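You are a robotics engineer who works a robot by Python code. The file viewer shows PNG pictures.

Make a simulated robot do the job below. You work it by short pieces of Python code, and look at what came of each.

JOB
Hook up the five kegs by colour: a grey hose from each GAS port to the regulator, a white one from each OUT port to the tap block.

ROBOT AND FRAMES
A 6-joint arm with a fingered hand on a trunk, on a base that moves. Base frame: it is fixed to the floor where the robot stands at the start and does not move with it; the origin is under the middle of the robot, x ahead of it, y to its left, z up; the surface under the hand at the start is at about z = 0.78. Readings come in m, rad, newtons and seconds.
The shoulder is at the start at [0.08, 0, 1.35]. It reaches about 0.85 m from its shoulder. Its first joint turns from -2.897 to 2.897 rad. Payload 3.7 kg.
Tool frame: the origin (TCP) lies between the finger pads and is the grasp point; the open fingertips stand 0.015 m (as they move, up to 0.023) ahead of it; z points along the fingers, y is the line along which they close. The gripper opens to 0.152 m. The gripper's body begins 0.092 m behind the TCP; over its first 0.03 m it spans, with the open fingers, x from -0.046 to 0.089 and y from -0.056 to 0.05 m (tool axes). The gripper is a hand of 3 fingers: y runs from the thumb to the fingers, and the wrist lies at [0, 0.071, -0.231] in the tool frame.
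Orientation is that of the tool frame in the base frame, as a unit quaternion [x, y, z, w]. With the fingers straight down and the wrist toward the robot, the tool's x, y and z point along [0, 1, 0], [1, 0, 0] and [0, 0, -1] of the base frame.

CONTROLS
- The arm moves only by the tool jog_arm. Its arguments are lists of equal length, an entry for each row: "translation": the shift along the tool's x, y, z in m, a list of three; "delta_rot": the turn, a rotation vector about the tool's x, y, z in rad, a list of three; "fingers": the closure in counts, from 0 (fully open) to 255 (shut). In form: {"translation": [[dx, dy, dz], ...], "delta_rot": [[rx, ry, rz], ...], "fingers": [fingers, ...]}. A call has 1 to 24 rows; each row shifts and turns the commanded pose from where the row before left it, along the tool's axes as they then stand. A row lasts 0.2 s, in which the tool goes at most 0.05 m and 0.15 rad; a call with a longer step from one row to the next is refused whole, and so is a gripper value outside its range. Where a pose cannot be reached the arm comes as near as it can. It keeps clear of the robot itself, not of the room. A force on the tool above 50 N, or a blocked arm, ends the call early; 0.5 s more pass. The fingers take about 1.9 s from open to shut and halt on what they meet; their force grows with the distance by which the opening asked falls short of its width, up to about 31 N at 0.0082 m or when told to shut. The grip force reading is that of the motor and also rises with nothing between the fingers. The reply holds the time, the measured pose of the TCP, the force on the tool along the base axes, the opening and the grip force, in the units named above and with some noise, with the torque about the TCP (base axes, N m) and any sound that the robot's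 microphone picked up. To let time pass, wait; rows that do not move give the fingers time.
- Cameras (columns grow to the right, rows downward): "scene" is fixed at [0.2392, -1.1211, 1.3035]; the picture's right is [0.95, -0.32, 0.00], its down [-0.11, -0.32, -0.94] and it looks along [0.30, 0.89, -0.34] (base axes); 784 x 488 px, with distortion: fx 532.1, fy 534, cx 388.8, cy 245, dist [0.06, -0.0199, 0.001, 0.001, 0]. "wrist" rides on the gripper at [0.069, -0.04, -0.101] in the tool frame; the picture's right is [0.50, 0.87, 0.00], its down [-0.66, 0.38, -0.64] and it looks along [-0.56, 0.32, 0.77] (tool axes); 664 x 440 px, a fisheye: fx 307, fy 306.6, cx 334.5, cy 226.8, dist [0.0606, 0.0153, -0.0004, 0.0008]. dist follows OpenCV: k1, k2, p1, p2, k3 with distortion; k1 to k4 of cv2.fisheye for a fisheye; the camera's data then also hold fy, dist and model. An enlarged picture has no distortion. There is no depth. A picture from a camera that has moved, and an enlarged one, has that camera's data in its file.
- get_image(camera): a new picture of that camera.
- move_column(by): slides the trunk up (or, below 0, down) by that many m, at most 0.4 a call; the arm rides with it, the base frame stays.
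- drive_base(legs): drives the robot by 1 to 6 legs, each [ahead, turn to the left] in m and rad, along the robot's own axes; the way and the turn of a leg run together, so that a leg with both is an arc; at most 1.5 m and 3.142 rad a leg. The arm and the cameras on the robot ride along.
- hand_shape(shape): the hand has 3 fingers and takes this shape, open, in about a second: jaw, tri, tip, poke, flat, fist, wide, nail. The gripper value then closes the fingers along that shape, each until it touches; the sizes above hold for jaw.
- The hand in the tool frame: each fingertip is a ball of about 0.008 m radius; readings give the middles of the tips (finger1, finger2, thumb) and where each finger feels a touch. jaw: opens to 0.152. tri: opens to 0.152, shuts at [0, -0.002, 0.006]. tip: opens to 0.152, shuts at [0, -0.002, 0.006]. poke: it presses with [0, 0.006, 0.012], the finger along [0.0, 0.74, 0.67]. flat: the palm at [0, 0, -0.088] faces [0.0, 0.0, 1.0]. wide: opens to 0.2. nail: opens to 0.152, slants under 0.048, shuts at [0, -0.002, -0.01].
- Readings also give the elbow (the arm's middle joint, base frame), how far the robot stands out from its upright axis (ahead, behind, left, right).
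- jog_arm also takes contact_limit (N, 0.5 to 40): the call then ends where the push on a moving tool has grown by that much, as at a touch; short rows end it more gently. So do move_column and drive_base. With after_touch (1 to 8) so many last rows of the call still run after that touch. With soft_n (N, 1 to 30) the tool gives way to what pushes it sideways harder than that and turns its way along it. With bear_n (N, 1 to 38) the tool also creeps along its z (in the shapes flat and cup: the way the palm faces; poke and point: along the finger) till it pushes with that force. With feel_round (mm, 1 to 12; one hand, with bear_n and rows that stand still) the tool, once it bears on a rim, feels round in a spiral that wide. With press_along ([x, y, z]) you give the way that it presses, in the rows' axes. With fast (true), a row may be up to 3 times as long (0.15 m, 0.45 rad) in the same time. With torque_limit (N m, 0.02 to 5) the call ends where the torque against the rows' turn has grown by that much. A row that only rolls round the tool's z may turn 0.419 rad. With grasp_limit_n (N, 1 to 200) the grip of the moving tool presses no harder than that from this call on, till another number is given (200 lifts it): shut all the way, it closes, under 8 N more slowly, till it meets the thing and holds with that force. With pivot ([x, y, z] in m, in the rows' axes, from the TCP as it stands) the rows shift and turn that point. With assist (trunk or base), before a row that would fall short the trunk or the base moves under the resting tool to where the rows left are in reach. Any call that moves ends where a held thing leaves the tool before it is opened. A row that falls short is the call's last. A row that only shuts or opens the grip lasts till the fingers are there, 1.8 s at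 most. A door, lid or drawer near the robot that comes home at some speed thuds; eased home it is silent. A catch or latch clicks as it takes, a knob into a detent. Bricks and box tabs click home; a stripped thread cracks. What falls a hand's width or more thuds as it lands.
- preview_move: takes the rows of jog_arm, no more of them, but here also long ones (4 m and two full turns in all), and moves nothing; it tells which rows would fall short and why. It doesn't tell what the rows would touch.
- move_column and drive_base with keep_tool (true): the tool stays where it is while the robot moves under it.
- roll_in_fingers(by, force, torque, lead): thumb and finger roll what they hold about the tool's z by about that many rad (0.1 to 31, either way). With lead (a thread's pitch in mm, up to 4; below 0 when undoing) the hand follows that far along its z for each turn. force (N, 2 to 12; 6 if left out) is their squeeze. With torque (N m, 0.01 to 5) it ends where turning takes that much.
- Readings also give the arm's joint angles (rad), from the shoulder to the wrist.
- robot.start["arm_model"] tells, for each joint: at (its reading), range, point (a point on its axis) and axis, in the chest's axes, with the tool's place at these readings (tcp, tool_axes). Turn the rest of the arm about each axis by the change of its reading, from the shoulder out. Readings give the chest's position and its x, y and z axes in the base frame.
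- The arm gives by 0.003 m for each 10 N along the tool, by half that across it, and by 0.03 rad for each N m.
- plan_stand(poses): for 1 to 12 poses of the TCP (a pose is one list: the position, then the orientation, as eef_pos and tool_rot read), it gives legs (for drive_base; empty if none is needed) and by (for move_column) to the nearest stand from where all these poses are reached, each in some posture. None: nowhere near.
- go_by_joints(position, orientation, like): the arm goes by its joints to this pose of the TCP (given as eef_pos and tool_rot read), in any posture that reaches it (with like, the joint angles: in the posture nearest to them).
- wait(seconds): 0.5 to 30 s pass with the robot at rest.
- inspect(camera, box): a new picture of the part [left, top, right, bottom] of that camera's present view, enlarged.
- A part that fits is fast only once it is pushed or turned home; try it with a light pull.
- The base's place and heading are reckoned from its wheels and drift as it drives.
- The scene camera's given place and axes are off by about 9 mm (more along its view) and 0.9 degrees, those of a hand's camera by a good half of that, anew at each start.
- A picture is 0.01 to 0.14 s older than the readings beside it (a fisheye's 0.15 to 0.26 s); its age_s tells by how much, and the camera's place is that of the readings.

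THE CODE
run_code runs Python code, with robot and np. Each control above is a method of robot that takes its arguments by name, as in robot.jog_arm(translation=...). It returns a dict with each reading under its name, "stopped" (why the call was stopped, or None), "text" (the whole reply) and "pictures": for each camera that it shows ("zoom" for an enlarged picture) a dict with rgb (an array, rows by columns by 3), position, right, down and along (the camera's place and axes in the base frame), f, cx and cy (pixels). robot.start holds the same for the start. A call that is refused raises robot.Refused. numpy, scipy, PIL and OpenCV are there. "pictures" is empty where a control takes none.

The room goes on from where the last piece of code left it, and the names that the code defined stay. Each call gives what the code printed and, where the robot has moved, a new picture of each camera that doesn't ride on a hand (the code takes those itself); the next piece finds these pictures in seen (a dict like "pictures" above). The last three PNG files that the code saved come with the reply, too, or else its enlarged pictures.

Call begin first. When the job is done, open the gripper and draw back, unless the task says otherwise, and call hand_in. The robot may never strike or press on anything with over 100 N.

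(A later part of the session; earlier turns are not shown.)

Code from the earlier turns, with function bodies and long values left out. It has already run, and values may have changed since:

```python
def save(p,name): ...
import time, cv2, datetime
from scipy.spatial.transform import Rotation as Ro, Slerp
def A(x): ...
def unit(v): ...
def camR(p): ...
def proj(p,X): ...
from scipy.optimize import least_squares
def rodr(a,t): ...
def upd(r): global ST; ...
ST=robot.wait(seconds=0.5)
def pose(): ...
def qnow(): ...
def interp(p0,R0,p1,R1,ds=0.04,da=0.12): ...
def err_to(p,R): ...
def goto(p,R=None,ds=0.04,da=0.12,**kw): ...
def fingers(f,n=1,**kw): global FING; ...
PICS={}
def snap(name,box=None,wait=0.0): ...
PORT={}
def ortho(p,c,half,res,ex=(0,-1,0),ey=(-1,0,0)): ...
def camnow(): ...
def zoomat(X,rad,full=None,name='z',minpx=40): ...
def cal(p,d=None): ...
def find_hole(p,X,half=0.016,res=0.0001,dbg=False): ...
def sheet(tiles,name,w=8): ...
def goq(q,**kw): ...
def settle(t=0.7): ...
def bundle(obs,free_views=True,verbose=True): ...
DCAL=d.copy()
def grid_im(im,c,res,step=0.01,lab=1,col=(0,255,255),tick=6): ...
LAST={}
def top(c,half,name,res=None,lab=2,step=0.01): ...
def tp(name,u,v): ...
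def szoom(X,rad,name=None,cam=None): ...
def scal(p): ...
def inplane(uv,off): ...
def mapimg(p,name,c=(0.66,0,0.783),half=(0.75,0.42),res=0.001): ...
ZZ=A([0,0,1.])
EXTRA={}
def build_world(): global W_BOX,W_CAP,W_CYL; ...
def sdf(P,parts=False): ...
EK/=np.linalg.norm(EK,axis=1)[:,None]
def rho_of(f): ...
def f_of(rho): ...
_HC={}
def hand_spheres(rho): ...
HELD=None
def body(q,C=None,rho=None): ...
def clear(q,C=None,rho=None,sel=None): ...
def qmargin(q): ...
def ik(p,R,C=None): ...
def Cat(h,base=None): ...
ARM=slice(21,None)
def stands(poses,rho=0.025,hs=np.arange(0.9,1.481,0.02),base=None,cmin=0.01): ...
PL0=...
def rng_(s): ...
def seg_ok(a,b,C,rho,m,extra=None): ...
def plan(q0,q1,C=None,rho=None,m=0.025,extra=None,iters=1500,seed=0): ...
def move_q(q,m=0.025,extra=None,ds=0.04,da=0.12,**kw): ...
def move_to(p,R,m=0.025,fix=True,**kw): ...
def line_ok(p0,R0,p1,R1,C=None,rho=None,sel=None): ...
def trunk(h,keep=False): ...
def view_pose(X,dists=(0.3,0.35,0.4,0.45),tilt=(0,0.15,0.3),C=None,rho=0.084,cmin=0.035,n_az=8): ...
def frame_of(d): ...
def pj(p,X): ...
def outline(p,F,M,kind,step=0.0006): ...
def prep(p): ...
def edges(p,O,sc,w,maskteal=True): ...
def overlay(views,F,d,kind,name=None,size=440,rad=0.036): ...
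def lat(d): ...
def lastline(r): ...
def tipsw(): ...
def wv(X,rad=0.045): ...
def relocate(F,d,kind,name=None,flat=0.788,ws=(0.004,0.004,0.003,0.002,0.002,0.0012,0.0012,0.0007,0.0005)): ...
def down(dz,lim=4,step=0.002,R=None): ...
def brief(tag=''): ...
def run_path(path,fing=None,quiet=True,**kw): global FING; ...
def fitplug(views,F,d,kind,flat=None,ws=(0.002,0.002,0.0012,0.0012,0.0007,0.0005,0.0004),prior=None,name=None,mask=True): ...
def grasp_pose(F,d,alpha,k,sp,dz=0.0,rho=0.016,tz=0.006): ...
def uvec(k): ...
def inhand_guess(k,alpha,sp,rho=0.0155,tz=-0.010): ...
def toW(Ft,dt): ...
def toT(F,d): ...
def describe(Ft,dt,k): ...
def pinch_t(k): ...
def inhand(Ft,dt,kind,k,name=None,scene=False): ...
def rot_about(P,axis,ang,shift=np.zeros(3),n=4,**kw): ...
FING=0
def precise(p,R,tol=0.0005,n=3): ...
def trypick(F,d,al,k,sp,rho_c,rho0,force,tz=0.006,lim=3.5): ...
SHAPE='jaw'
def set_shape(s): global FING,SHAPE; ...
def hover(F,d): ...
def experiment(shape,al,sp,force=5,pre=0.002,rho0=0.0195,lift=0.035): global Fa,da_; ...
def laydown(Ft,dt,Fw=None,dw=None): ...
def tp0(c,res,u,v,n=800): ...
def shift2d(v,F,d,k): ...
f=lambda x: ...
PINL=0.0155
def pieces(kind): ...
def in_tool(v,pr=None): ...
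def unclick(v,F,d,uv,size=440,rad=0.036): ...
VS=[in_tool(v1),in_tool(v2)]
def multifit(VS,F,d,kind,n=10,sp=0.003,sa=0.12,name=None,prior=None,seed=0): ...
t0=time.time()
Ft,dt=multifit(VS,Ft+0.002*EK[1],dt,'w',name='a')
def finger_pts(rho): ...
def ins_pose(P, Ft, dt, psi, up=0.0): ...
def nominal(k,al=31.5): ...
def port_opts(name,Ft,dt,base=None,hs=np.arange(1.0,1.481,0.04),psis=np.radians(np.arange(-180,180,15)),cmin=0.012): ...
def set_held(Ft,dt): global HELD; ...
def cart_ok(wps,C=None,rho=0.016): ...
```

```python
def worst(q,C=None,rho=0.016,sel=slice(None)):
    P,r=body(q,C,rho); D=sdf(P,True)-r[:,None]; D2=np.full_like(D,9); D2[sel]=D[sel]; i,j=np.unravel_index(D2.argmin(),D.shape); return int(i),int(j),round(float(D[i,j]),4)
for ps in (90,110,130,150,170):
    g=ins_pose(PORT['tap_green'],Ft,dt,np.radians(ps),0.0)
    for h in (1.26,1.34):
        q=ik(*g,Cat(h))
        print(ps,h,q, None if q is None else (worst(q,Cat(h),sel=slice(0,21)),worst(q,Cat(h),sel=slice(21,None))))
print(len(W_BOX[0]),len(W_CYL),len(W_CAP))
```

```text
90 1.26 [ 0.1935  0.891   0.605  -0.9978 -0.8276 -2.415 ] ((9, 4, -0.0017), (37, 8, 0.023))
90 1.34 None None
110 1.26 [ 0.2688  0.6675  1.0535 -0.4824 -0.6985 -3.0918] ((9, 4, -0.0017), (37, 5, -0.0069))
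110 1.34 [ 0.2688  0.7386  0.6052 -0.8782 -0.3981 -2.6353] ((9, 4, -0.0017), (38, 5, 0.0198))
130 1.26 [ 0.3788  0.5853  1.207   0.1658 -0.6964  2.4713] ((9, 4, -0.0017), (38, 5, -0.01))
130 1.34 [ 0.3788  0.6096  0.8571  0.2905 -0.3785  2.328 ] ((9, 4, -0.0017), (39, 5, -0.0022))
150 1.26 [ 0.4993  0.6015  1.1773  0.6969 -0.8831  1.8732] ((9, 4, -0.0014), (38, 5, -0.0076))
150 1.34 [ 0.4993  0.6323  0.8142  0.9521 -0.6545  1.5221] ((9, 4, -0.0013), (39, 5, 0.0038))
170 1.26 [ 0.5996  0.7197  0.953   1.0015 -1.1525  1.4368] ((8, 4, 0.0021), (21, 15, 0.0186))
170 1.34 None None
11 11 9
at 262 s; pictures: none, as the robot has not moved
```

```python
def hold_check(tag=''):
    assert ST['opening']>0.004,'lost the plug '+tag
g=ins_pose(PORT['tap_green'],Ft,dt,np.radians(165),0.0); GI=g
trunk(1.33,keep=True); brief('trunk')
p,R=pose(); wps=[(A([0.45,-0.33,1.03]),Slerp([0,1],Ro.from_matrix([R,g[1]]))(0.6).as_matrix()),(A([0.56,-0.27,1.04]),g[1]),(g[0]+[0,0,0.17],g[1]),(g[0]+[0,0,0.06],g[1]),(g[0]+[0,0,0.03],g[1])]
c=cart_ok(wps); print(c)
assert all(a>0.012 and b>0 for a,b in c)
for w in wps: goto(*w,ds=0.025,da=0.08); hold_check()
settle(); print(precise(*wps[-1])); brief('hover'); save(camnow(),'a.png')
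```

```text
trunk F [0.2, -0.5, -0.8] open 0.0112 grip 21.4 rho [16.   9.6 15. ] tz [-10.3 -12.  -11. ] h [90.4 89.7 90.5] touch [[11, 2, -5], [-3, 4, -5], [4, -10, -5]]
[(np.float64(0.0375), np.float64(0.255)), (np.float64(0.0762), np.float64(0.255)), (np.float64(0.0678), np.float64(0.368)), (np.float64(0.0314), np.float64(0.61)), (np.float64(0.0222), np.float64(0.47))]
(array([ 0.0016, -0.0021,  0.0017]), array([-0.0056,  0.0049,  0.003 ]))
hover F [0.7, -0.1, -0.9] open 0.0111 grip 22.3 rho [16.   9.6 15. ] tz [-10.3 -10.2 -11. ] h [104.8  96.3 106.8] touch [[11, 1, -4], [-3, 2, -6], [4, -10, -6]]
at 274 s; pictures: scene, a.png
```

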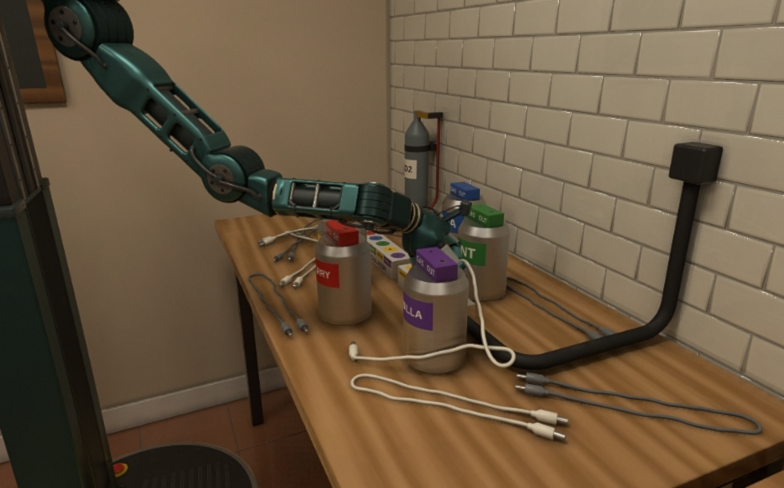

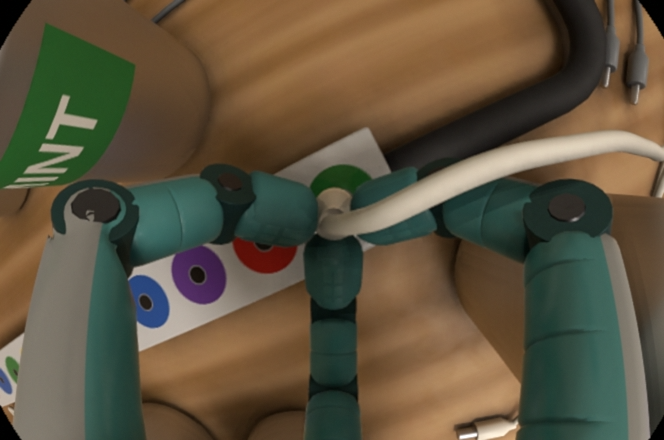

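```python
def precise(p,R,tol=0.0004,n=4,verbose=False):
    for i in range(n):
        settle(0.5); e,w=err_to(p,R)
        if verbose: print('  e',e*1000,w)
        if np.linalg.norm(e)<tol and np.linalg.norm(w)<0.007: return e,w
        run_path([(p,R)])
    settle(0.5); return err_to(p,R)
def port_resid(names):
    full=camnow(); c=cal(full); out={}
    for k in names:
        X=PORT[k]; d=X-c['position']; uv=proj(c,X)[0]
        if -d[2]/np.linalg.norm(d)<0.4 or not(25<uv[0]<640 and 25<uv[1]<415): continue
        z=zoomat(X,0.025,full,minpx=70)
        if z is None: continue
        h=find_hole(cal(z),X)
        if h is not None: out[k]=h[0]-X
    print({k:np.round(v[:2]*1000,1).tolist() for k,v in out.items()}); return out
print(precise(g[0]+[0,0,0.022],g[1],verbose=True))
port_resid(['tap_purple','tap_blue','tap_red'])
F,d=toW(Ft,dt); v1=wv(F-0.01*d,0.04); tl=overlay([v1],F,d,'w'); save(v1,'b.png')
im,G=ortho(v1,PORT['tap_green'],0.03,0.06/440); cv2.circle(im,(220,220),int(0.018/0.06*440),(255,0,255),1); sheet(tl+[im],'a.png',2)
```

```text
e [ 1.3591 -1.7907 -6.1078] [-0.0063  0.0026  0.002 ]
  e [ 0.0591  0.8093 -0.6078] [0.0045 0.002  0.0032]
  e [-2.0409 -1.0907 -0.0078] [ 0.0017  0.0038 -0.007 ]
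  e [1.0591 0.4093 0.1922] [-0.0018 -0.0065  0.003 ]
(array([ 0.0007,  0.0005, -0.0003]), array([0.0023, 0.0027, 0.0044]))
{'tap_purple': [-0.3, 0.8]}
at 280 s; pictures: scene, b.png, a.png
```

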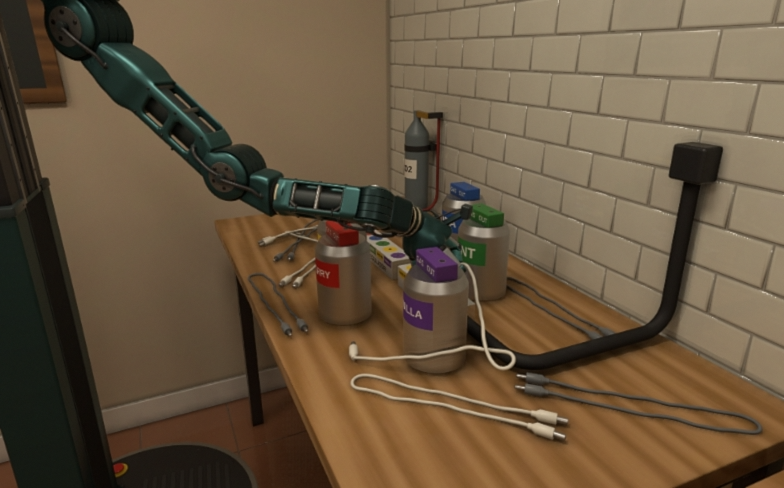

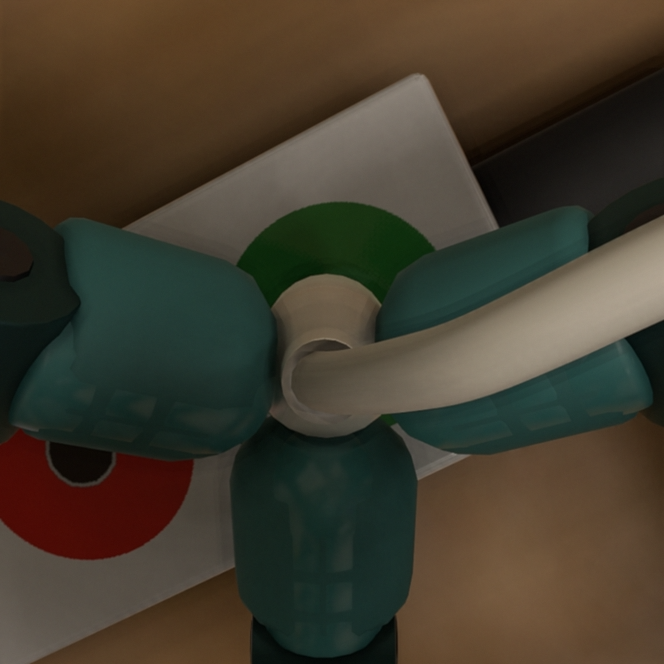

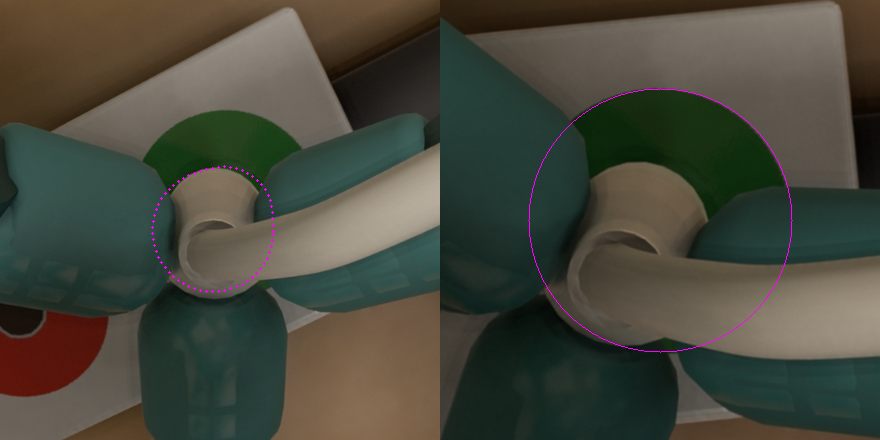

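```python
def pin_state(name,tag=''):
    F,d=toW(Ft,dt); T=F+PINL*d; e=(T-PORT[name])*1000
    extra=[l for l in ST['text'].split('\n') if any(w in l.lower() for w in('click','sound','hear','thud','felt','sank','feel'))]
    print(tag,'tip xy',np.round(e[:2],1),'depth %.1f'%(-e[2]),'tilt %.1f'%np.degrees(np.arccos(min(1,-d[2]))),'F',ST.get('mean force',ST['wrist_force']),'grip',ST['grip_force'],ST['opening'],extra)
    return -e[2]/1000
def prior_pivot(F0,d0,s=0.021,wp=1500,wd=3):
    P0=F0-s*d0
    return lambda F,d:np.r_[(F-s*d-P0)*wp,(d-d0)*wd]
F1,d1,info=fitplug([in_tool(v1)],Ft,dt,'w',prior=prior_pivot(Ft,dt),ws=(0.0015,0.001,0.001,0.0007,0.0005),name='a'); print(info); describe(F1,d1,1); print((F1+PINL*d1-Ft-PINL*dt)*1000)
Ft,dt=F1,d1; g=ins_pose(PORT['tap_green'],Ft,dt,np.radians(165),0.0)
run_path([(g[0]+[0,0,0.02],g[1])]); settle(0.5); pin_state('tap_green','above')
r=run_path(interp(*pose(),g[0]+[0,0,0.0],g[1],0.001),contact_limit=2.5); pin_state('tap_green','down'); settle(0.5); pin_state('tap_green','rest')
```

```text
[(59, 60, 108)]
alpha 29.4 side -0.1  sp 26.7  axis offset from pinch (u,v,z) mm [ 0.7 -0.  -0.4]
[-0.7109 -2.2199  0.1675]
above tip xy [ 0.3 -0. ] depth -5.7 tilt 0.2 F [-0.44, 0.12, -0.47] grip 21.6 0.011 []
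STOP: stopped in row 13: the force on the tool changed by as much as was asked; the commanded po
down tip xy [0.7 0.8] depth 3.8 tilt 0.3 F [0.5, -0.9, 0.5] grip 26.3 0.0111 []
rest tip xy [0.7 0.9] depth 3.7 tilt 0.3 F [-0.98, -0.22, 0.48] grip 21.5 0.011 []
at 284 s; pictures: scene, a.png
```

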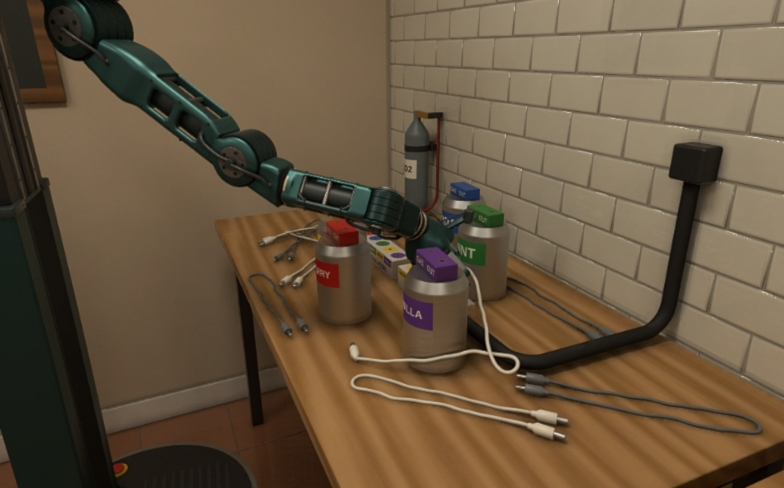

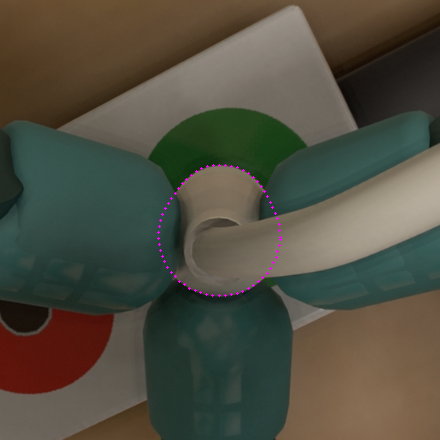

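```python
tl=[]
for i in range(5):
    p,R=pose(); r=run_path(interp(p,R,p+[0,0,-0.002],R,0.001)); settle(0.5); dep=pin_state('tap_green',str(i)); 
    if i==0: print(r['text'])
    tl.append(cv2.resize(snap('x',[270,160,400,290])['rgb'],(330,330)))
    if ST['mean force'][2]>9: break
brief(); sheet(tl,'a.png',5)
```

```text
0 tip xy [0.9 0.6] depth 4.3 tilt 0.3 F [-0.53, 0.38, 2.64] grip 31.3 0.011 []
time: 285.6
eef_pos: [0.6714, -0.2629, 0.8555]
tool_rot: [0.894, -0.369, 0.252, -0.037]
wrist_force: [-0.6, -0.2, 2.7]
wrist_torque: [0.02, 0.01, 0.0]
opening: 0.0116
grip_force: 29.9
shape: nail
fingertips: [[0.014, 0.0077, -0.0103], [-0.0083, 0.0048, -0.0102], [-0.0001, -0.015, -0.0105]]
touch: [[0.0109, 0.0001, -0.0049], [-0.0042, 0.0023, -0.0059], [0.0039, -0.0089, -0.0051]]
joint angles: [0.581, 0.808, 0.0, 0.583, 1.058, -1.014, 1.176]
elbow: [0.3048, -0.1502, 1.1192]
joints allow a turn about the tool's z of: [1.047, -0.175]
trunk travel left (down, up): [-0.691, 0.149]
robot x, y, heading: [-0.0016, 0.0014, 0.001]
stands out: [0.707, 0.268, 0.304, 0.343]
chest position: [-0.0011, -0.0007, 1.3297]
chest axes: [[1.0, 0.0, 0.0006], [0.0, 1.0, -0.0001], [-0.0006, 0.0001, 1.0]]
1 tip xy [-0.5  1. ] depth 5.9 tilt 0.3 F [0.3, 0.13, 2.58] grip 31.0 0.0109 []
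2 tip xy [0.1 1.8] depth 8.2 tilt 0.2 F [-0.41, 0.52, 2.58] grip 31.0 0.011 []
3 tip xy [ 0.5 -0.7] depth 7.4 tilt 0.3 F [-0.82, 0.94, 5.09] grip 30.8 0.011 []
4 tip xy [0.4 0.4] depth 10.2 tilt 0.4 F [-0.78, 0.81, 6.63] grip 31.3 0.0111 []
 F [-0.78, 0.81, 6.63] open 0.0111 grip 31.3 rho [16.   9.6 13.5] tz [-10.3 -10.2 -11.5] h [82.5 73.6 83.2] touch [[11, 2, -5], [-4, 3, -5], [4, -9, -5]]
at 293 s; pictures: scene, a.png
```

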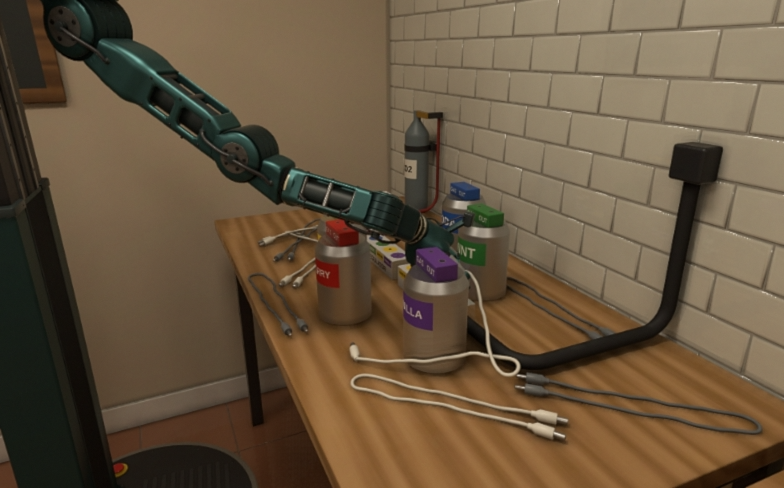

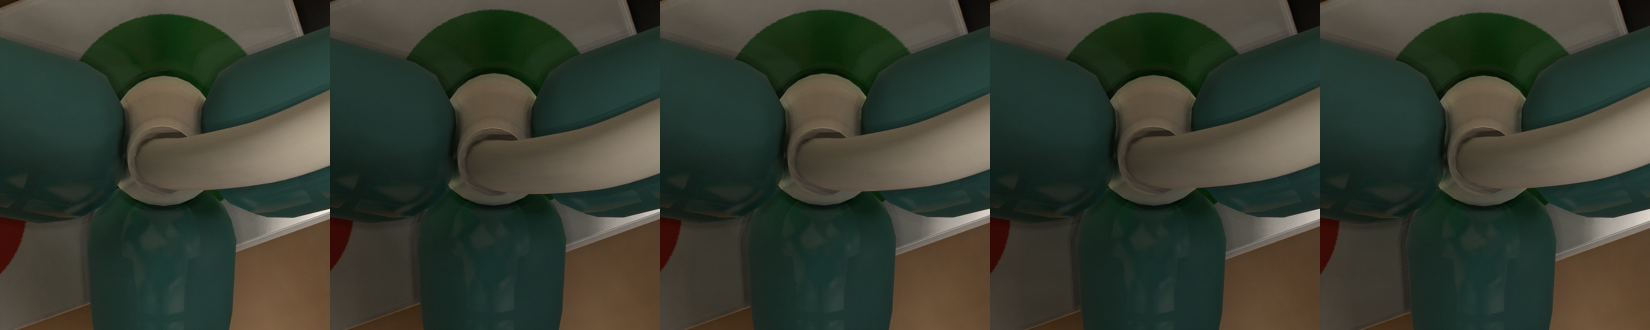

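```python
def bear(N,rows=4,**kw):
    p,R=pose(); return upd(robot.jog_arm(translation=[[0,0,0]]*rows,delta_rot=[[0,0,0]]*rows,fingers=[FING]*rows,bear_n=N,press_along=[float(x) for x in R.T@A([0,0,-1.])],**kw))
def odd(r):
    known={'stopped','time','eef_pos','tool_rot','wrist_force','mean force','wrist_torque','opening','grip_force','shape','fingertips','touch','joint angles','elbow',"joints allow a turn about the tool's z of",'trunk travel left (down, up)','robot x, y, heading','stands out','chest position','chest axes','text','pictures'}
    return {k:v for k,v in r.items() if k not in known}
for N in (10,14):
    r=bear(N,6); pin_state('tap_green',str(N)); print(odd(r),r['stopped']); brief()
snap('x',[250,140,420,310]); save(PICS['x'],'a.png')
```

```text
10 tip xy [ 2.5 -0.3] depth 11.7 tilt 0.4 F [-1.52, 0.76, 8.86] grip 31.6 0.0114 []
{} None
 F [-1.52, 0.76, 8.86] open 0.0114 grip 31.6 rho [16.   9.6 13.5] tz [-10.3 -10.2 -11.5] h [81.  72.1 81.7] touch [[11, 1, -5], [-4, 2, -6], [4, -9, -5]]
14 tip xy [ 2.4 -0.8] depth 11.5 tilt 0.6 F [-2.43, 1.83, 12.57] grip 31.1 0.0113 []
{} None
 F [-2.43, 1.83, 12.57] open 0.0113 grip 31.1 rho [16.   9.8 13.5] tz [-10.3 -11.8 -11.5] h [81.2 73.5 81.9] touch [[11, 1, -5], [-4, 3, -7], [4, -9, -6]]
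at 296 s; pictures: scene, a.png
```

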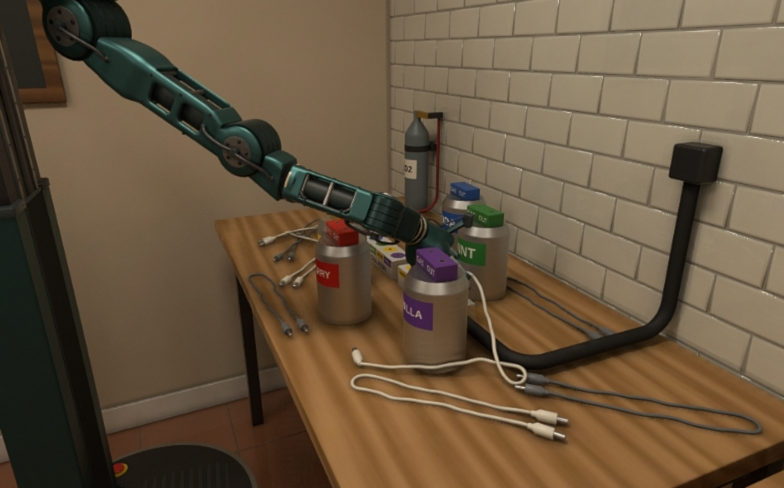

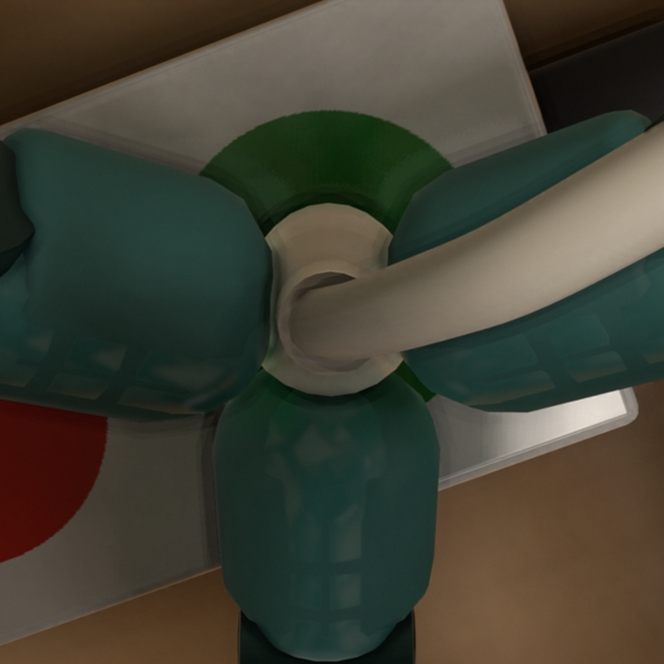

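```python
r=bear(20,8); pin_state('tap_green','20'); print(odd(r),r['stopped']); brief()
r=bear(2,6); pin_state('tap_green','2'); print(odd(r),r['stopped']); brief()
snap('x',[250,140,420,310]); save(PICS['x'],'a.png')
```

```text
20 tip xy [ 2.1 -0.4] depth 17.1 tilt 1.1 F [-3.56, 3.36, 15.49] grip 31.1 0.0134 ['heard: snap']
{'out of reach, approached as far as the arm can': 'row 5 (row 5: the arm is stretched; short by 0.0 m and 0.0 rad)', 'heard': 'snap'} None
 F [-3.56, 3.36, 15.49] open 0.0134 grip 31.1 rho [16.   8.2 14.8] tz [-10.3 -14.8 -11.7] h [75.6 71.2 76.4] touch [[11, 1, -4], [-1, 2, -10], [4, -10, -6]]
2 tip xy [-0.8  0.9] depth 15.4 tilt 0.3 F [0.74, 0.61, 4.66] grip 31.0 0.0113 []
{} None
 F [0.74, 0.61, 4.66] open 0.0113 grip 31.0 rho [16.   7.  15.3] tz [ -9.8 -15.3 -10.4] h [76.8 74.1 77.4] touch [[10, 1, -5], [-1, 1, -9], [4, -10, -4]]
at 299 s; pictures: scene, a.png
```

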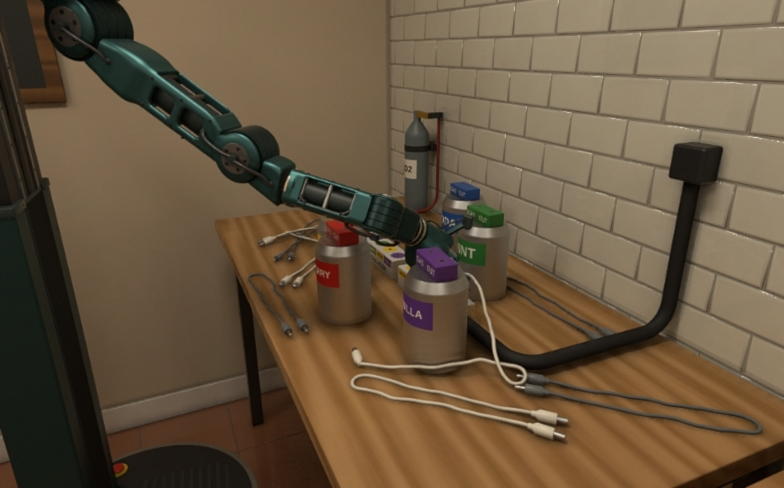

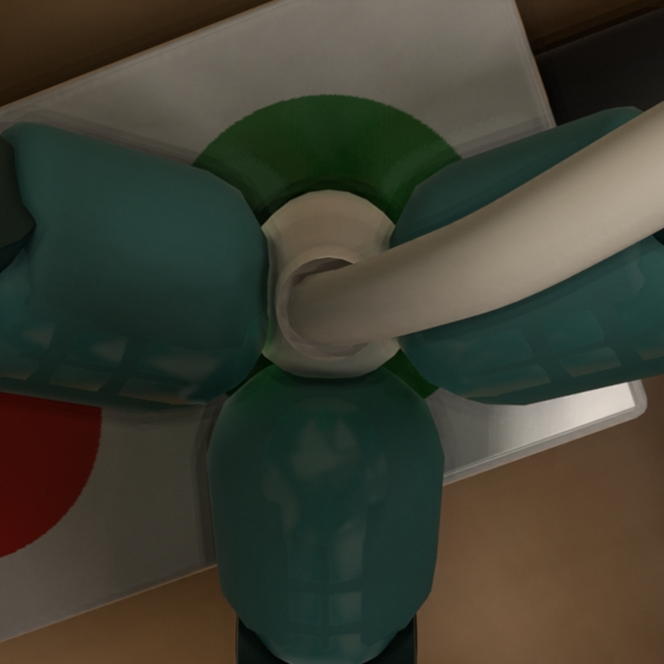

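```python
p,R=pose(); r=run_path(interp(p,R,p+[0,0,0.005],R,0.001),contact_limit=7); pin_state('tap_green','pull'); print(odd(r))
r=bear(6,4); pin_state('tap_green','reseat'); print(odd(r))
fingers(f_of(0.021),2); brief('open')
hv=A([np.cos(np.radians(165)),np.sin(np.radians(165)),0]); p,R=pose()
wps=[(p+[0,0,0.008],R),(p+hv*0.015+[0,0,0.03],R),(p+hv*0.035+[0,0,0.06],R)]; print(cart_ok(wps,rho=0.021))
for w in wps: goto(*w,ds=0.01)
brief('back'); settle(); save(camnow(),'a.png')
```

```text
pull tip xy [-0.9  0.5] depth 13.7 tilt 0.4 F [0.4, 0.2, -6.2] grip 31.0 0.0106 []
{}
reseat tip xy [ 1.9 -0.4] depth 13.1 tilt 1.2 F [-3.12, 2.27, 6.99] grip 31.3 0.0034 []
{}
open F [-3.42, 1.59, 2.42] open 0.0278 grip 0.1 rho [22.9 24.1 22.4] tz [ -9.4  -9.5 -10.6] h [78.9 61.  80.1] touch []
[(np.float64(0.0009), np.float64(0.045)), (np.float64(0.0088), np.float64(0.155)), (np.float64(0.0187), np.float64(0.49))]
goto err [ 0.0033 -0.0005  0.0059] [ 0.0002 -0.0206  0.001 ]
back F [0.0, -0.2, 0.8] open 0.0274 grip 0.1 rho [22.9 22.  22.4] tz [ -9.4 -10.  -10.6] h [140.  123.7 141.3] touch []
at 308 s; pictures: scene, a.png
```

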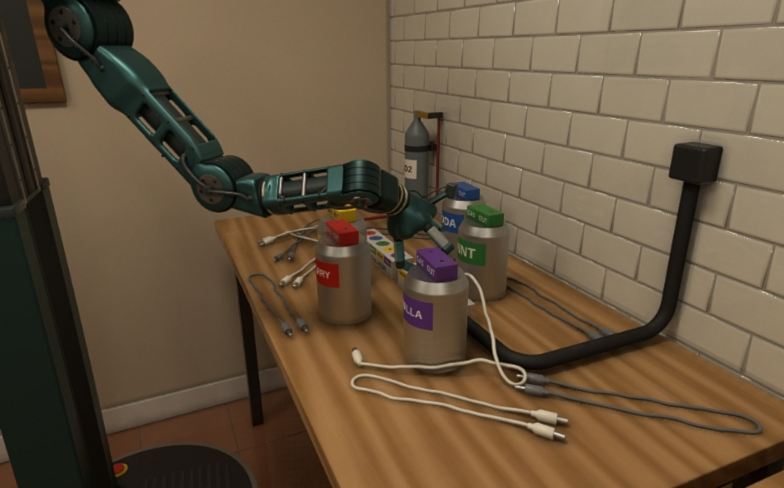

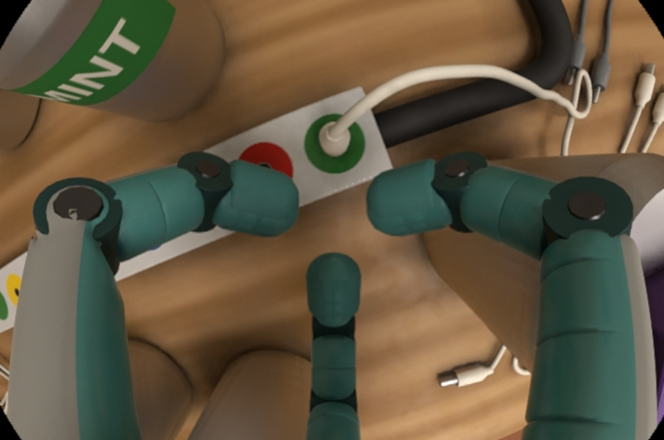

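```python
SEATED={}
def mark_seated(name):
    P=PORT[name]; SEATED[name]=True; EXTRA[name]=(P+[0,0,0.006],P+[0,0,0.034],0.008); build_world()
mark_seated('tap_green')
p,R=pose(); w=(p+[-0.02,0,0.12],R); print(cart_ok([w],rho=0.022)); goto(*w)
fingers(f_of(0.06)); b=view_pose([0.45,-0.33,0.788],rho=0.06); print(b); move_q(b[1]); settle()
top([0.47,-0.35,0.788],0.12,'a')
def seat_view(name,kind):
    P=PORT[name]; v=wv(P+[0,0,0.015],0.04); return overlay([v],P,A([0,0,-1.]),kind,size=330)[0]
save(camnow(),'b.png')
```

```text
[(np.float64(0.0174), np.float64(0.433))]
(np.float64(1.0631239832364159), array([ 1.0134,  0.3423,  1.8867,  0.9614, -1.738 ,  1.7825]), 0.3, 0)
at 313 s; pictures: scene, a.png, b.png
```

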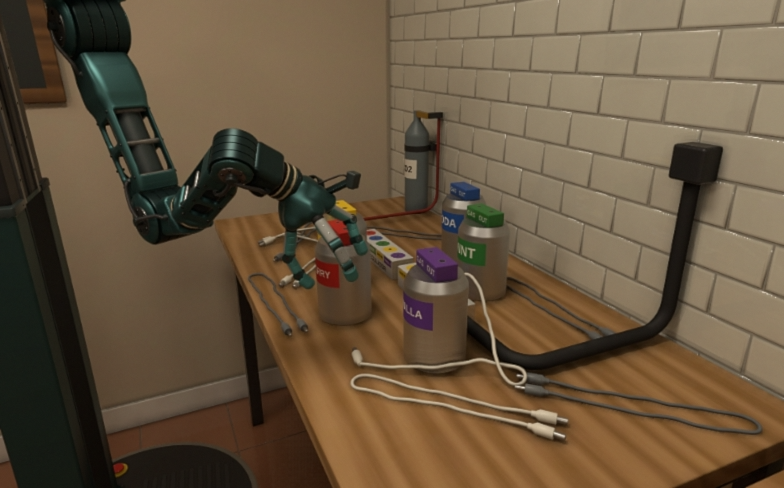

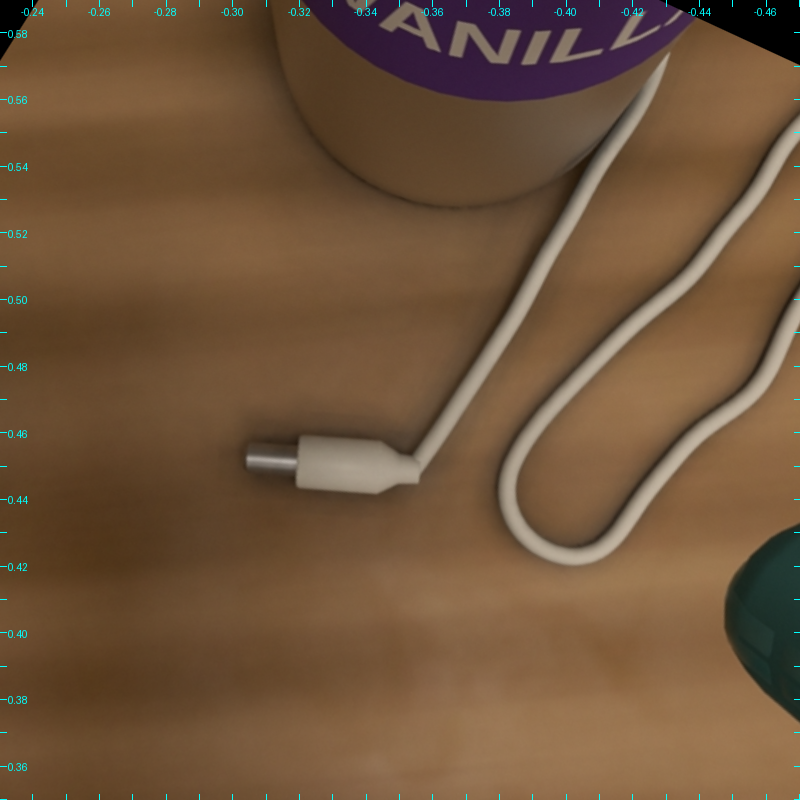

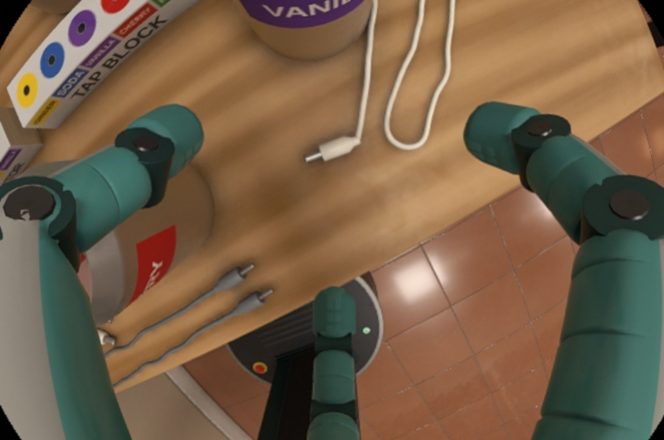

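```python
F=tp('a',297,462); Fb,db_,info=fitplug([LAST['a'][3]],F,unit(F-tp('a',420,470)),'w',flat=0.788); print(Fb,db_,info)
AL0=52; SP0=0.023
def pick_pose(F,d,k,al=None,sp=None): return grasp_pose(F,d,np.radians(AL0 if al is None else al),k,SP0 if sp is None else sp,dz=0.004,rho=0.016,tz=-0.010)
def pose_opts(poses,base=None,hs=np.arange(0.98,1.481,0.02),cmin=0.012,rho=0.02,q4=0.55):
    out=[]
    for h in hs:
        C=Cat(h,base); qs=[ik(*g,C) for g in poses]
        if any(q is None for q in qs): continue
        m=min(min(qmargin(q),q[2]-q4+0.03) for q in qs)
        if m<0.03 or np.abs(np.diff(qs,axis=0)).max(initial=0)>1.2: continue
        c=min(clear(q,C,rho,ARM) for q in qs)
        if c>cmin: out.append((round(float(min(m,0.3)+min(c,0.05)*6),3),round(float(h),2),round(float(m),2),round(float(c),3)))
    return out
def pick_opts(F,d,k,base=None,al=None):
    g=pick_pose(F,d,k,al); return pose_opts([g,(g[0]+[0,0,0.05],g[1])],base)
def port_opts(name,Ft,dt,base=None,hs=np.arange(1.0,1.481,0.02),psis=range(-180,180,15),cmin=0.012):
    out=[]
    for psi in psis:
        g=ins_pose(PORT[name],Ft,dt,np.radians(psi),0.0); H=hand_spheres(0.016); Pw=g[0]+H[:,:3]@g[1].T; dd=sdf(Pw)-H[:,3]
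        if dd[:21].min()<-0.004 or dd[21:].min()<cmin: continue
        o=pose_opts([g,(g[0]+[0,0,0.05],g[1])],base,hs,cmin,0.016,q4=0.65)
        if o: b=max(o); out.append((b[0],psi)+b[1:]+(round(float(dd[:21].min()),3),))
    return out
PL0['W4b']=(Fb[:2],db_[:2]); PL0.pop('W4a',None)
for base in [(0.15,0,0),(0.2,-0.15,0),(0.17,0.15,0)]:
    print('base',base)
    print('  '.join(n+':'+''.join(str(k) for k in range(3) if pick_opts(np.r_[F,0.788],np.r_[d,0],k,base)) for n,(F,d) in PL0.items()))
    for n in ['out_green','gas_green','out_blue','tap_red','tap_purple','tap_blue','tap_yellow','reg_purple']:
        print(n,' | '.join(' '.join(str(o[1]) for o in port_opts(n,*nominal(k,30),base=base,psis=range(-150,181,30),hs=np.arange(1.0,1.481,0.04))) for k in range(3)))
```

```text
[ 0.4517 -0.3195  0.788 ] [0.0828 0.9966 0.    ] [(161, 200, 200)]
base (0.15, 0, 0)
W4b:1  W5a:  W5b:  G5a:  G5b:  G4a:  G4b:  G3a:2  G3b:12  G1a:  G1b:0  W1a:  W1b:  G2a:01  G2b:01  W2a:0  W2b:0  W3a:1  W3b:1
out_green -150 -120 -90 120 150 180 | -150 60 90 120 150 180 | -150 -120 150 180
gas_green -150 -120 -90 120 150 180 | -150 60 90 120 150 180 | -150 -120 -90 60 90 120
out_blue -150 -90 150 180 | -150 90 120 150 180 | 
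tap_red 120 150 | 90 120 180 | -150 -120 120 150 180
tap_purple -120 | 90 180 | -120 -90 -60 120 150 180
tap_blue -120 | -150 60 90 | -90 -60 90 120 150
tap_yellow  | -150 60 90 | -90 -60 60 90 120
reg_purple -90 -60 | 60 90 120 | -90 -60 -30 30 90 120 150
base (0.2, -0.15, 0)
W4b:01  W5a:0  W5b:0  G5a:  G5b:  G4a:  G4b:0  G3a:  G3b:1  G1a:  G1b:  W1a:  W1b:  G2a:01  G2b:1  W2a:0  W2b:0  W3a:  W3b:
out_green -150 -90 -60 150 180 | -150 60 90 150 180 | -90 -60 -30 30 60 90
gas_green -150 -90 -60 150 180 | -150 60 90 150 180 | -90 -60 -30 30 60 90
out_blue -150 -120 -90 150 180 | -150 -120 120 150 180 | -150 -120 150 180
tap_red -60 120 150 | 90 120 180 | -150 -120 -30 120 150 180
tap_purple -120 | 90 180 | -120 -90 -60 120 150 180
tap_blue -120 | -150 -120 60 90 | -90 -60 90 120 150
tap_yellow  | -150 -120 60 90 | -90 -60 60 90 120
reg_purple -90 -60 | -120 90 120 | -90 -60 -30 0 90 120 150
base (0.17, 0.15, 0)
W4b:  W5a:  W5b:  G5a:  G5b:  G4a:  G4b:  G3a:2  G3b:12  G1a:2  G1b:0  W1a:  W1b:  G2a:0  G2b:01  W2a:012  W2b:012  W3a:01  W3b:01
out_green -120 120 150 180 | 60 120 150 180 | 
gas_green -120 120 150 180 | 60 90 120 150 180 | 
out_blue -150 -120 -90 150 180 | -150 90 120 150 180 | 
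tap_red 90 120 150 | 120 180 | -150 -120 180
tap_purple -120 | 90 180 | -120 -90 -60 120 150 180
tap_blue -120 | 60 90 | -90 -60 90 120 150
tap_yellow  | 30 60 90 | -90 -60 60 90 120
reg_purple -90 | 60 90 120 | -90 -60 0 30 90 120 150
at 313 s; pictures: none, as the robot has not moved
```

```python
ODO=np.zeros(3)   # reading frame -> map frame (x,y,theta)
def o2m(p,R=None):
    Q=rodr(ZZ,ODO[2]); pp=Q@A(p)+[ODO[0],ODO[1],0]; return pp if R is None else (pp,Q@R)
def pose(): return o2m(ST['eef_pos'],Ro.from_quat(ST['tool_rot']).as_matrix())
def chest():
    M=A(ST['chest axes']).T; u,s_,vt=np.linalg.svd(M); return o2m(ST['chest position'],u@vt)
def _cal(p,d):
    q=dict(p); Rc=camR(p); q['position']=p['position']+Rc@d[:3]; Rn=Rc@Ro.from_rotvec(d[3:6]).as_matrix()
    q['right'],q['down'],q['along']=Rn.T; return q
def cal(p,d=None):
    if d is not None: return _cal(p,d)
    q=_cal(p,DCAL); q['position'],Rn=o2m(q['position'],camR(q)); q['right'],q['down'],q['along']=Rn.T; return q
def base_now():
    x,y,t=ST['robot x, y, heading']; p=o2m([x,y,0]); return A([p[0],p[1],t+ODO[2]])
def register(half=0.02,apply=True,names=None):
    global ODO
    full=camnow(); c=cal(full); Pm=[];Po=[];nm=[]
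    for k,X in PORT.items():
        if k in SEATED or (names and k not in names): continue
        d=X-c['position']; uv=proj(c,X)[0]
        if -d[2]/np.linalg.norm(d)<0.6 or not(25<uv[0]<640 and 25<uv[1]<415): continue
        z=zoomat(X,half*1.5,full,minpx=70)
        if z is None: continue
        h=find_hole(cal(z),X,half=half,res=0.000125)
        if h is not None and abs(h[1]-(0.0045 if k[:3] in('gas','reg') else 0.0059))<0.0007: Pm.append(X[:2]); Po.append(h[0][:2]); nm.append(k)
    Pm=A(Pm);Po=A(Po)
    if len(Pm)<2: print('too few',nm); return
    c0=Po.mean(0); f=lambda x:np.r_[((Po-c0)@rodr(ZZ,x[2])[:2,:2].T+c0+x[:2]-Pm).ravel()*1000,x[2]*30]
    s=least_squares(f,np.zeros(3),loss='soft_l1',f_scale=0.5,x_scale=0.001); x=s.x
    print('register',len(nm),'shift mm',np.round(x[:2]*1000,1),'rot',round(x[2],4),'resid max',np.round(np.abs(f(x)).max(),2))
    if apply:
        Q=rodr(ZZ,x[2])[:2,:2]; t=Q@(ODO[:2]-c0)+c0+x[:2]; ODO=A([t[0],t[1],ODO[2]+x[2]])
def survey_pose(X,dists=(0.42,0.46,0.5)):
    b=view_pose(X,dists=dists,tilt=(0,0.15,0.3),rho=rho_of(FING),cmin=0.06); assert b is not None,'no view'; move_q(b[1],m=0.04); settle(); return b
trunk(1.45); survey_pose([0.52,-0.15,0.83]); register(apply=False)
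print(min(clear(qnow(),Cat(1.45,(x,0,0))) for x in np.linspace(0,0.17,8)))
r=upd(robot.drive_base(legs=[[0.15,0.0]])); print(r['stopped'],odd(r),r['robot x, y, heading'],r['stands out']); settle(); register(); register(); print(ODO,base_now())
save(camnow(),'a.png')
```

```text
register 11 shift mm [-0.6  1.1] rot 0.0 resid max 0.92
0.09764415480793862
None {} [0.1455, -0.0036, 0.004] [0.578, 0.268, 0.304, 0.316]
register 12 shift mm [3.3 2.2] rot 0.0003 resid max 1.36
register 12 shift mm [-0. -0.] rot 0.0001 resid max 1.39
[0.0032 0.002  0.0004] [ 0.1487 -0.0016  0.0044]
at 320 s; pictures: scene, a.png
```

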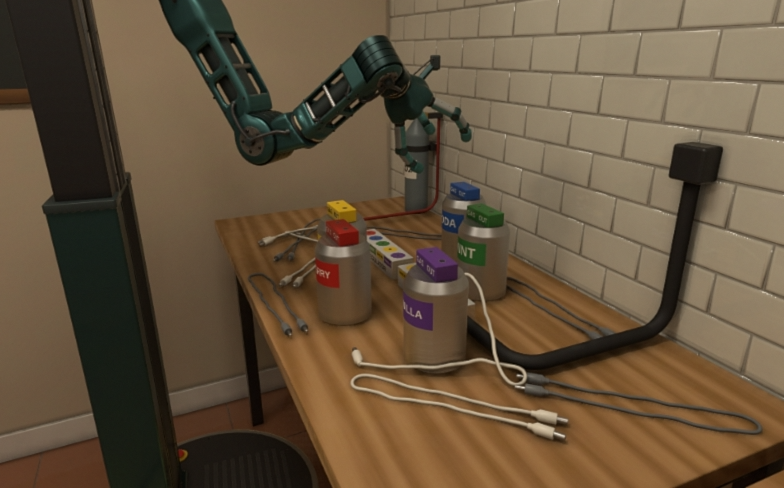

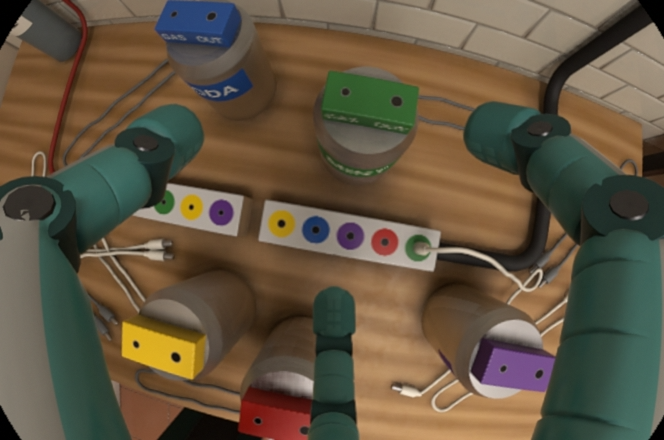

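```python
GR={}
def approach(F,d,kind,k,h=None,al=None,sp=None,rho=0.028,m=0.025,refit=True,name='a'):
    o=pick_opts(F,d,k,al=al)
    if h is None: h=max(o)[1]
    print('trunk',h,[x for x in o if abs(x[1]-h)<0.011])
    g=pick_pose(F,d,k,al,sp); hov=(g[0]+[0,0,0.05],g[1])
    fingers(f_of(rho),1,grasp_limit_n=5); go_stand(*hov,h,m=m); settle(0.5)
    if refit: F,d=relocate(F,d,kind,name,ws=(0.002,0.002,0.0012,0.0012,0.0007,0.0005))
    return F,d
def go_stand(p,R,h,m=0.025,extra=None):
    h0=chest()[0][2]
    if abs(h-h0)<0.012: return move_to(p,R,m,extra=extra,fix=False)
    ok=min(clear(qnow(),Cat(h0+(h-h0)*t)) for t in np.linspace(0.1,1,10))>min(0.04,clear(qnow())-0.001)
    if ok: trunk(h); return move_to(p,R,m,extra=extra,fix=False)
    # go there raised by the trunk difference, then sink
    q=ik(p,R,Cat(h)); assert h<h0; move_q(q,m,extra=extra); trunk(h)
def grab(F,d,kind,k,al=None,sp=None,rho0=0.0195,side=0.0,lift=0.035,pre=0.002):
    al=AL0 if al is None else al
    g=pick_pose(F,d,k,al,sp); off=lat(d)*side; fingers(f_of(rho0),1,grasp_limit_n=5)
    goto(g[0]+off+[0,0,0.016],g[1],ds=0.012); settle(0.5)
    run_path(interp(*pose(),g[0]+off+[0,0,-0.005],g[1],0.0012),contact_limit=3.5); brief('down')
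    e=pose()[0]-g[0]; print('   off along %.1f lat %.1f z %.1f'%(e@d*1000,e@lat(d)*1000,e[2]*1000))
    GR.update(F=F,d=d,kind=kind,k=k,al=al,g=g)
    if e[2]>0.0045: print('too high, not closing'); return False
    run_path([(A([g[0][0],g[0][1],pose()[0][2]-pre]),g[1])])
    fingers(255,1,grasp_limit_n=5); settle(0.5); brief('shut')
    GR['flat']=toT(F,d)
    r=run_path(interp(*pose(),pose()[0]+[0,0,lift],g[1],0.003)); settle(0.5); brief('lift')
    return ST['opening']>0.004
def squeeze(ns=(10,18,31)):
    for n in ns:
        fingers(255,4,grasp_limit_n=n); settle(0.8); brief('sq%d'%n)
        if ST['opening']<0.004: return False
    return True
Fb,db_=approach(Fb,db_,'w',1); ok=grab(Fb,db_,'w',1); print(ok)
if ok: describe(*GR['flat'],1); squeeze()
save(snap('x',[220,120,450,340]),'b.png')
```

```text
trunk 1.34 [(0.299, 1.34, 0.2, 0.016)]
plug [ 0.4519 -0.3188  0.788 ] [0.0742 0.9972 0.    ] [(129, 146, 153)] moved [0.0002 0.0007 0.    ]
STOP: stopped in row 16: the force on the tool changed by as much as was asked; the commanded po
down F [-0.2, 0.5, 0.3] open 0.0234 grip 0.1 rho [20.  20.  19.8] tz [-10.3 -10.2 -10.3] h [12.1 30.3 11.9] touch [[41, 18, -8], None, None]
   off along 0.9 lat 0.8 z 0.9
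shut F [-0.49, -0.34, 4.53] open 0.0145 grip 5.3 rho [17.4 11.4 15. ] tz [-10.1 -11.6 -10. ] h [11.7 25.5 12.4] touch [[12, 2, -5], [-5, 1, -4], [4, -11, -5]]
lift F [0.16, -0.16, 0.01] open 0.0132 grip 3.5 rho [17.4 10.1 15. ] tz [-10.1 -12.  -10. ] h [43.1 56.6 44. ] touch [[12, 2, -4], [-4, -1, -6], [4, -10, -4]]
True
alpha 52.2 side -0.2  sp 24.4  axis offset from pinch (u,v,z) mm [-2.5  0.9  3.2]
sq10 F [-0.07, -0.12, -0.24] open 0.0111 grip 7.1 rho [15.5  8.6 16.1] tz [-10.2 -11.9  -8.4] h [43.9 55.5 42.4] touch [[11, 2, -3], [-3, -1, -5], [2, -12, -3]]
sq18 F [-0.05, -0.32, -0.34] open 0.0099 grip 13.2 rho [15.5  6.8 16.1] tz [-10.2 -13.8  -8.4] h [43.9 55.8 42.4] touch [[11, 1, -3], [-1, -3, -7], [3, -11, -2]]
sq31 F [-0.22, -0.17, -0.15] open 0.0097 grip 21.7 rho [15.5  6.4 16.1] tz [-10.2 -11.6  -8.4] h [43.9 53.8 42.4] touch [[11, 2, -3], [-2, -1, -5], [4, -11, -3]]
at 349 s; pictures: scene, a.png, b.png
```

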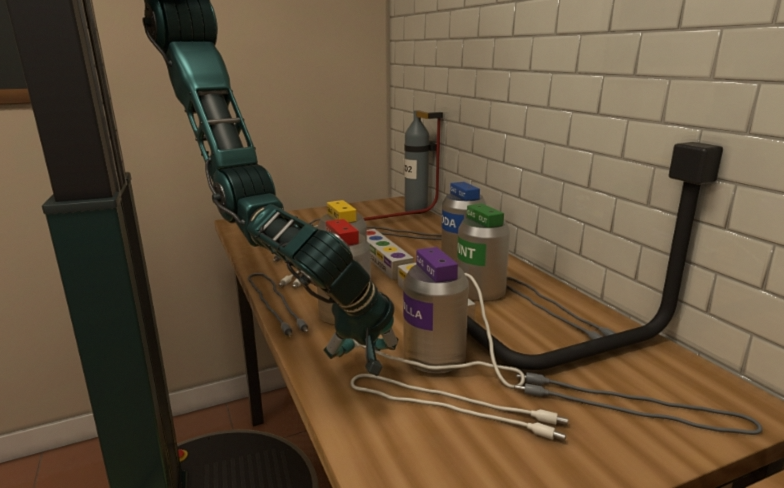

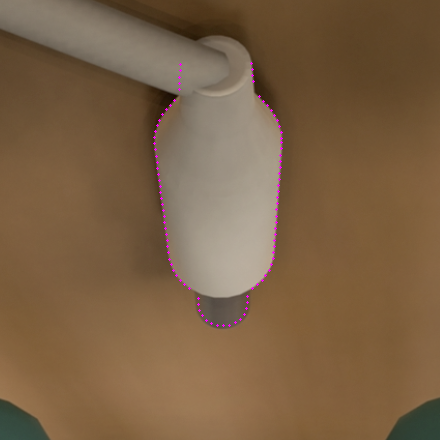

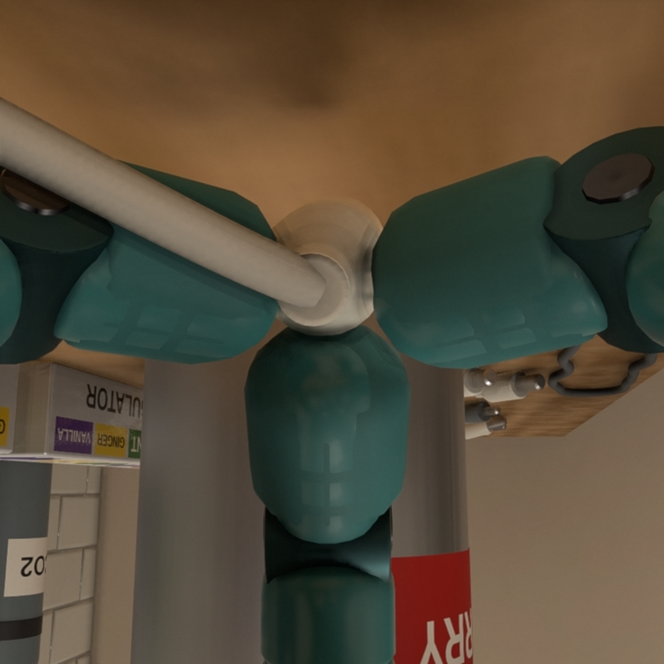

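```python
def carry(wps,m=0.015,ds=0.025,da=0.08,held=True,lim=None):
    for w in wps:
        c,mg=line_ok(*pose(),*w,rho=max(0.016,rho_of(FING))); c0=clear(qnow(),None,max(0.016,rho_of(FING)))
        qs=[ik(*x) for x in interp(*pose(),*w,0.02,0.08)]; jump=9 if any(q is None for q in qs) else np.abs(np.diff([qnow()]+qs,axis=0)).max()
        if c>min(m,c0-0.002) and mg>-0.02 and jump<0.6: r=goto(*w,ds=ds,da=da); assert not r['stopped'],r['stopped']
        else:
            print('planner (line: %s %s %.2f)'%(c,mg,jump)); move_to(*w,m=m+0.005,fix=False,ds=ds,da=da)
        if held: hold_check()
def views(scene=True,wrist=True):
    settle(0.7); F,d=toW(Ft,dt); out=[]
    if wrist: out.append(in_tool(wv(F-0.01*d,0.04)))
    if scene: out.append(in_tool(scal(szoom(F-0.008*d,0.045))))
    return out
def slerp(R0,R1,t): return Slerp([0,1],Ro.from_matrix([R0,R1]))(t).as_matrix()
Ft,dt=nominal(1,27)
print(port_opts('out_green',Ft,dt,psis=range(120,211,15)))
RI=ins_pose(PORT['out_green'],Ft,dt,np.radians(165))[1]; p,R=pose()
carry([(p+[-0.02,-0.04,0.06],R),(A([0.45,-0.46,0.98]),slerp(R,RI,0.55))]); VS=views()
carry([(A([0.56,-0.48,1.06]),RI)]); VS=VS[1:]+views()
Ft,dt=multifit(VS,Ft,dt,'w',n=8,name='a'); describe(Ft,dt,1); brief()
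```

```text
[(0.451, 120, 1.36, 0.15, 0.064, 0.002), (0.6, 135, 1.48, 0.55, 0.078, 0.004), (0.6, 150, 1.48, 0.62, 0.083, 0.006), (0.6, 165, 1.48, 0.52, 0.085, 0.008), (0.6, 180, 1.48, 0.33, 0.086, 0.008), (0.567, 195, 1.42, 0.27, 0.086, 0.008), (0.358, 210, 1.38, 0.06, 0.085, 0.007)]
Traceback (most recent call last):
  File "code58", line 19, in <module>
    carry([(p+[-0.02,-0.04,0.06],R),(A([0.45,-0.46,0.98]),slerp(R,RI,0.55))]); VS=views()
    ~~~~~^^^^^^^^^^^^^^^^^^^^^^^^^^^^^^^^^^^^^^^^^^^^^^^^^^^^^^^^^^^^^^^^^^^^
  File "code58", line 9, in carry
    if held: hold_check()
             ~~~~~~~~~~^^
  File "code47", line 3, in hold_check
    assert ST['opening']>0.004,'lost the plug '+tag
           ^^^^^^^^^^^^^^^^^^^
AssertionError: lost the plug
at 353 s; pictures: scene
```

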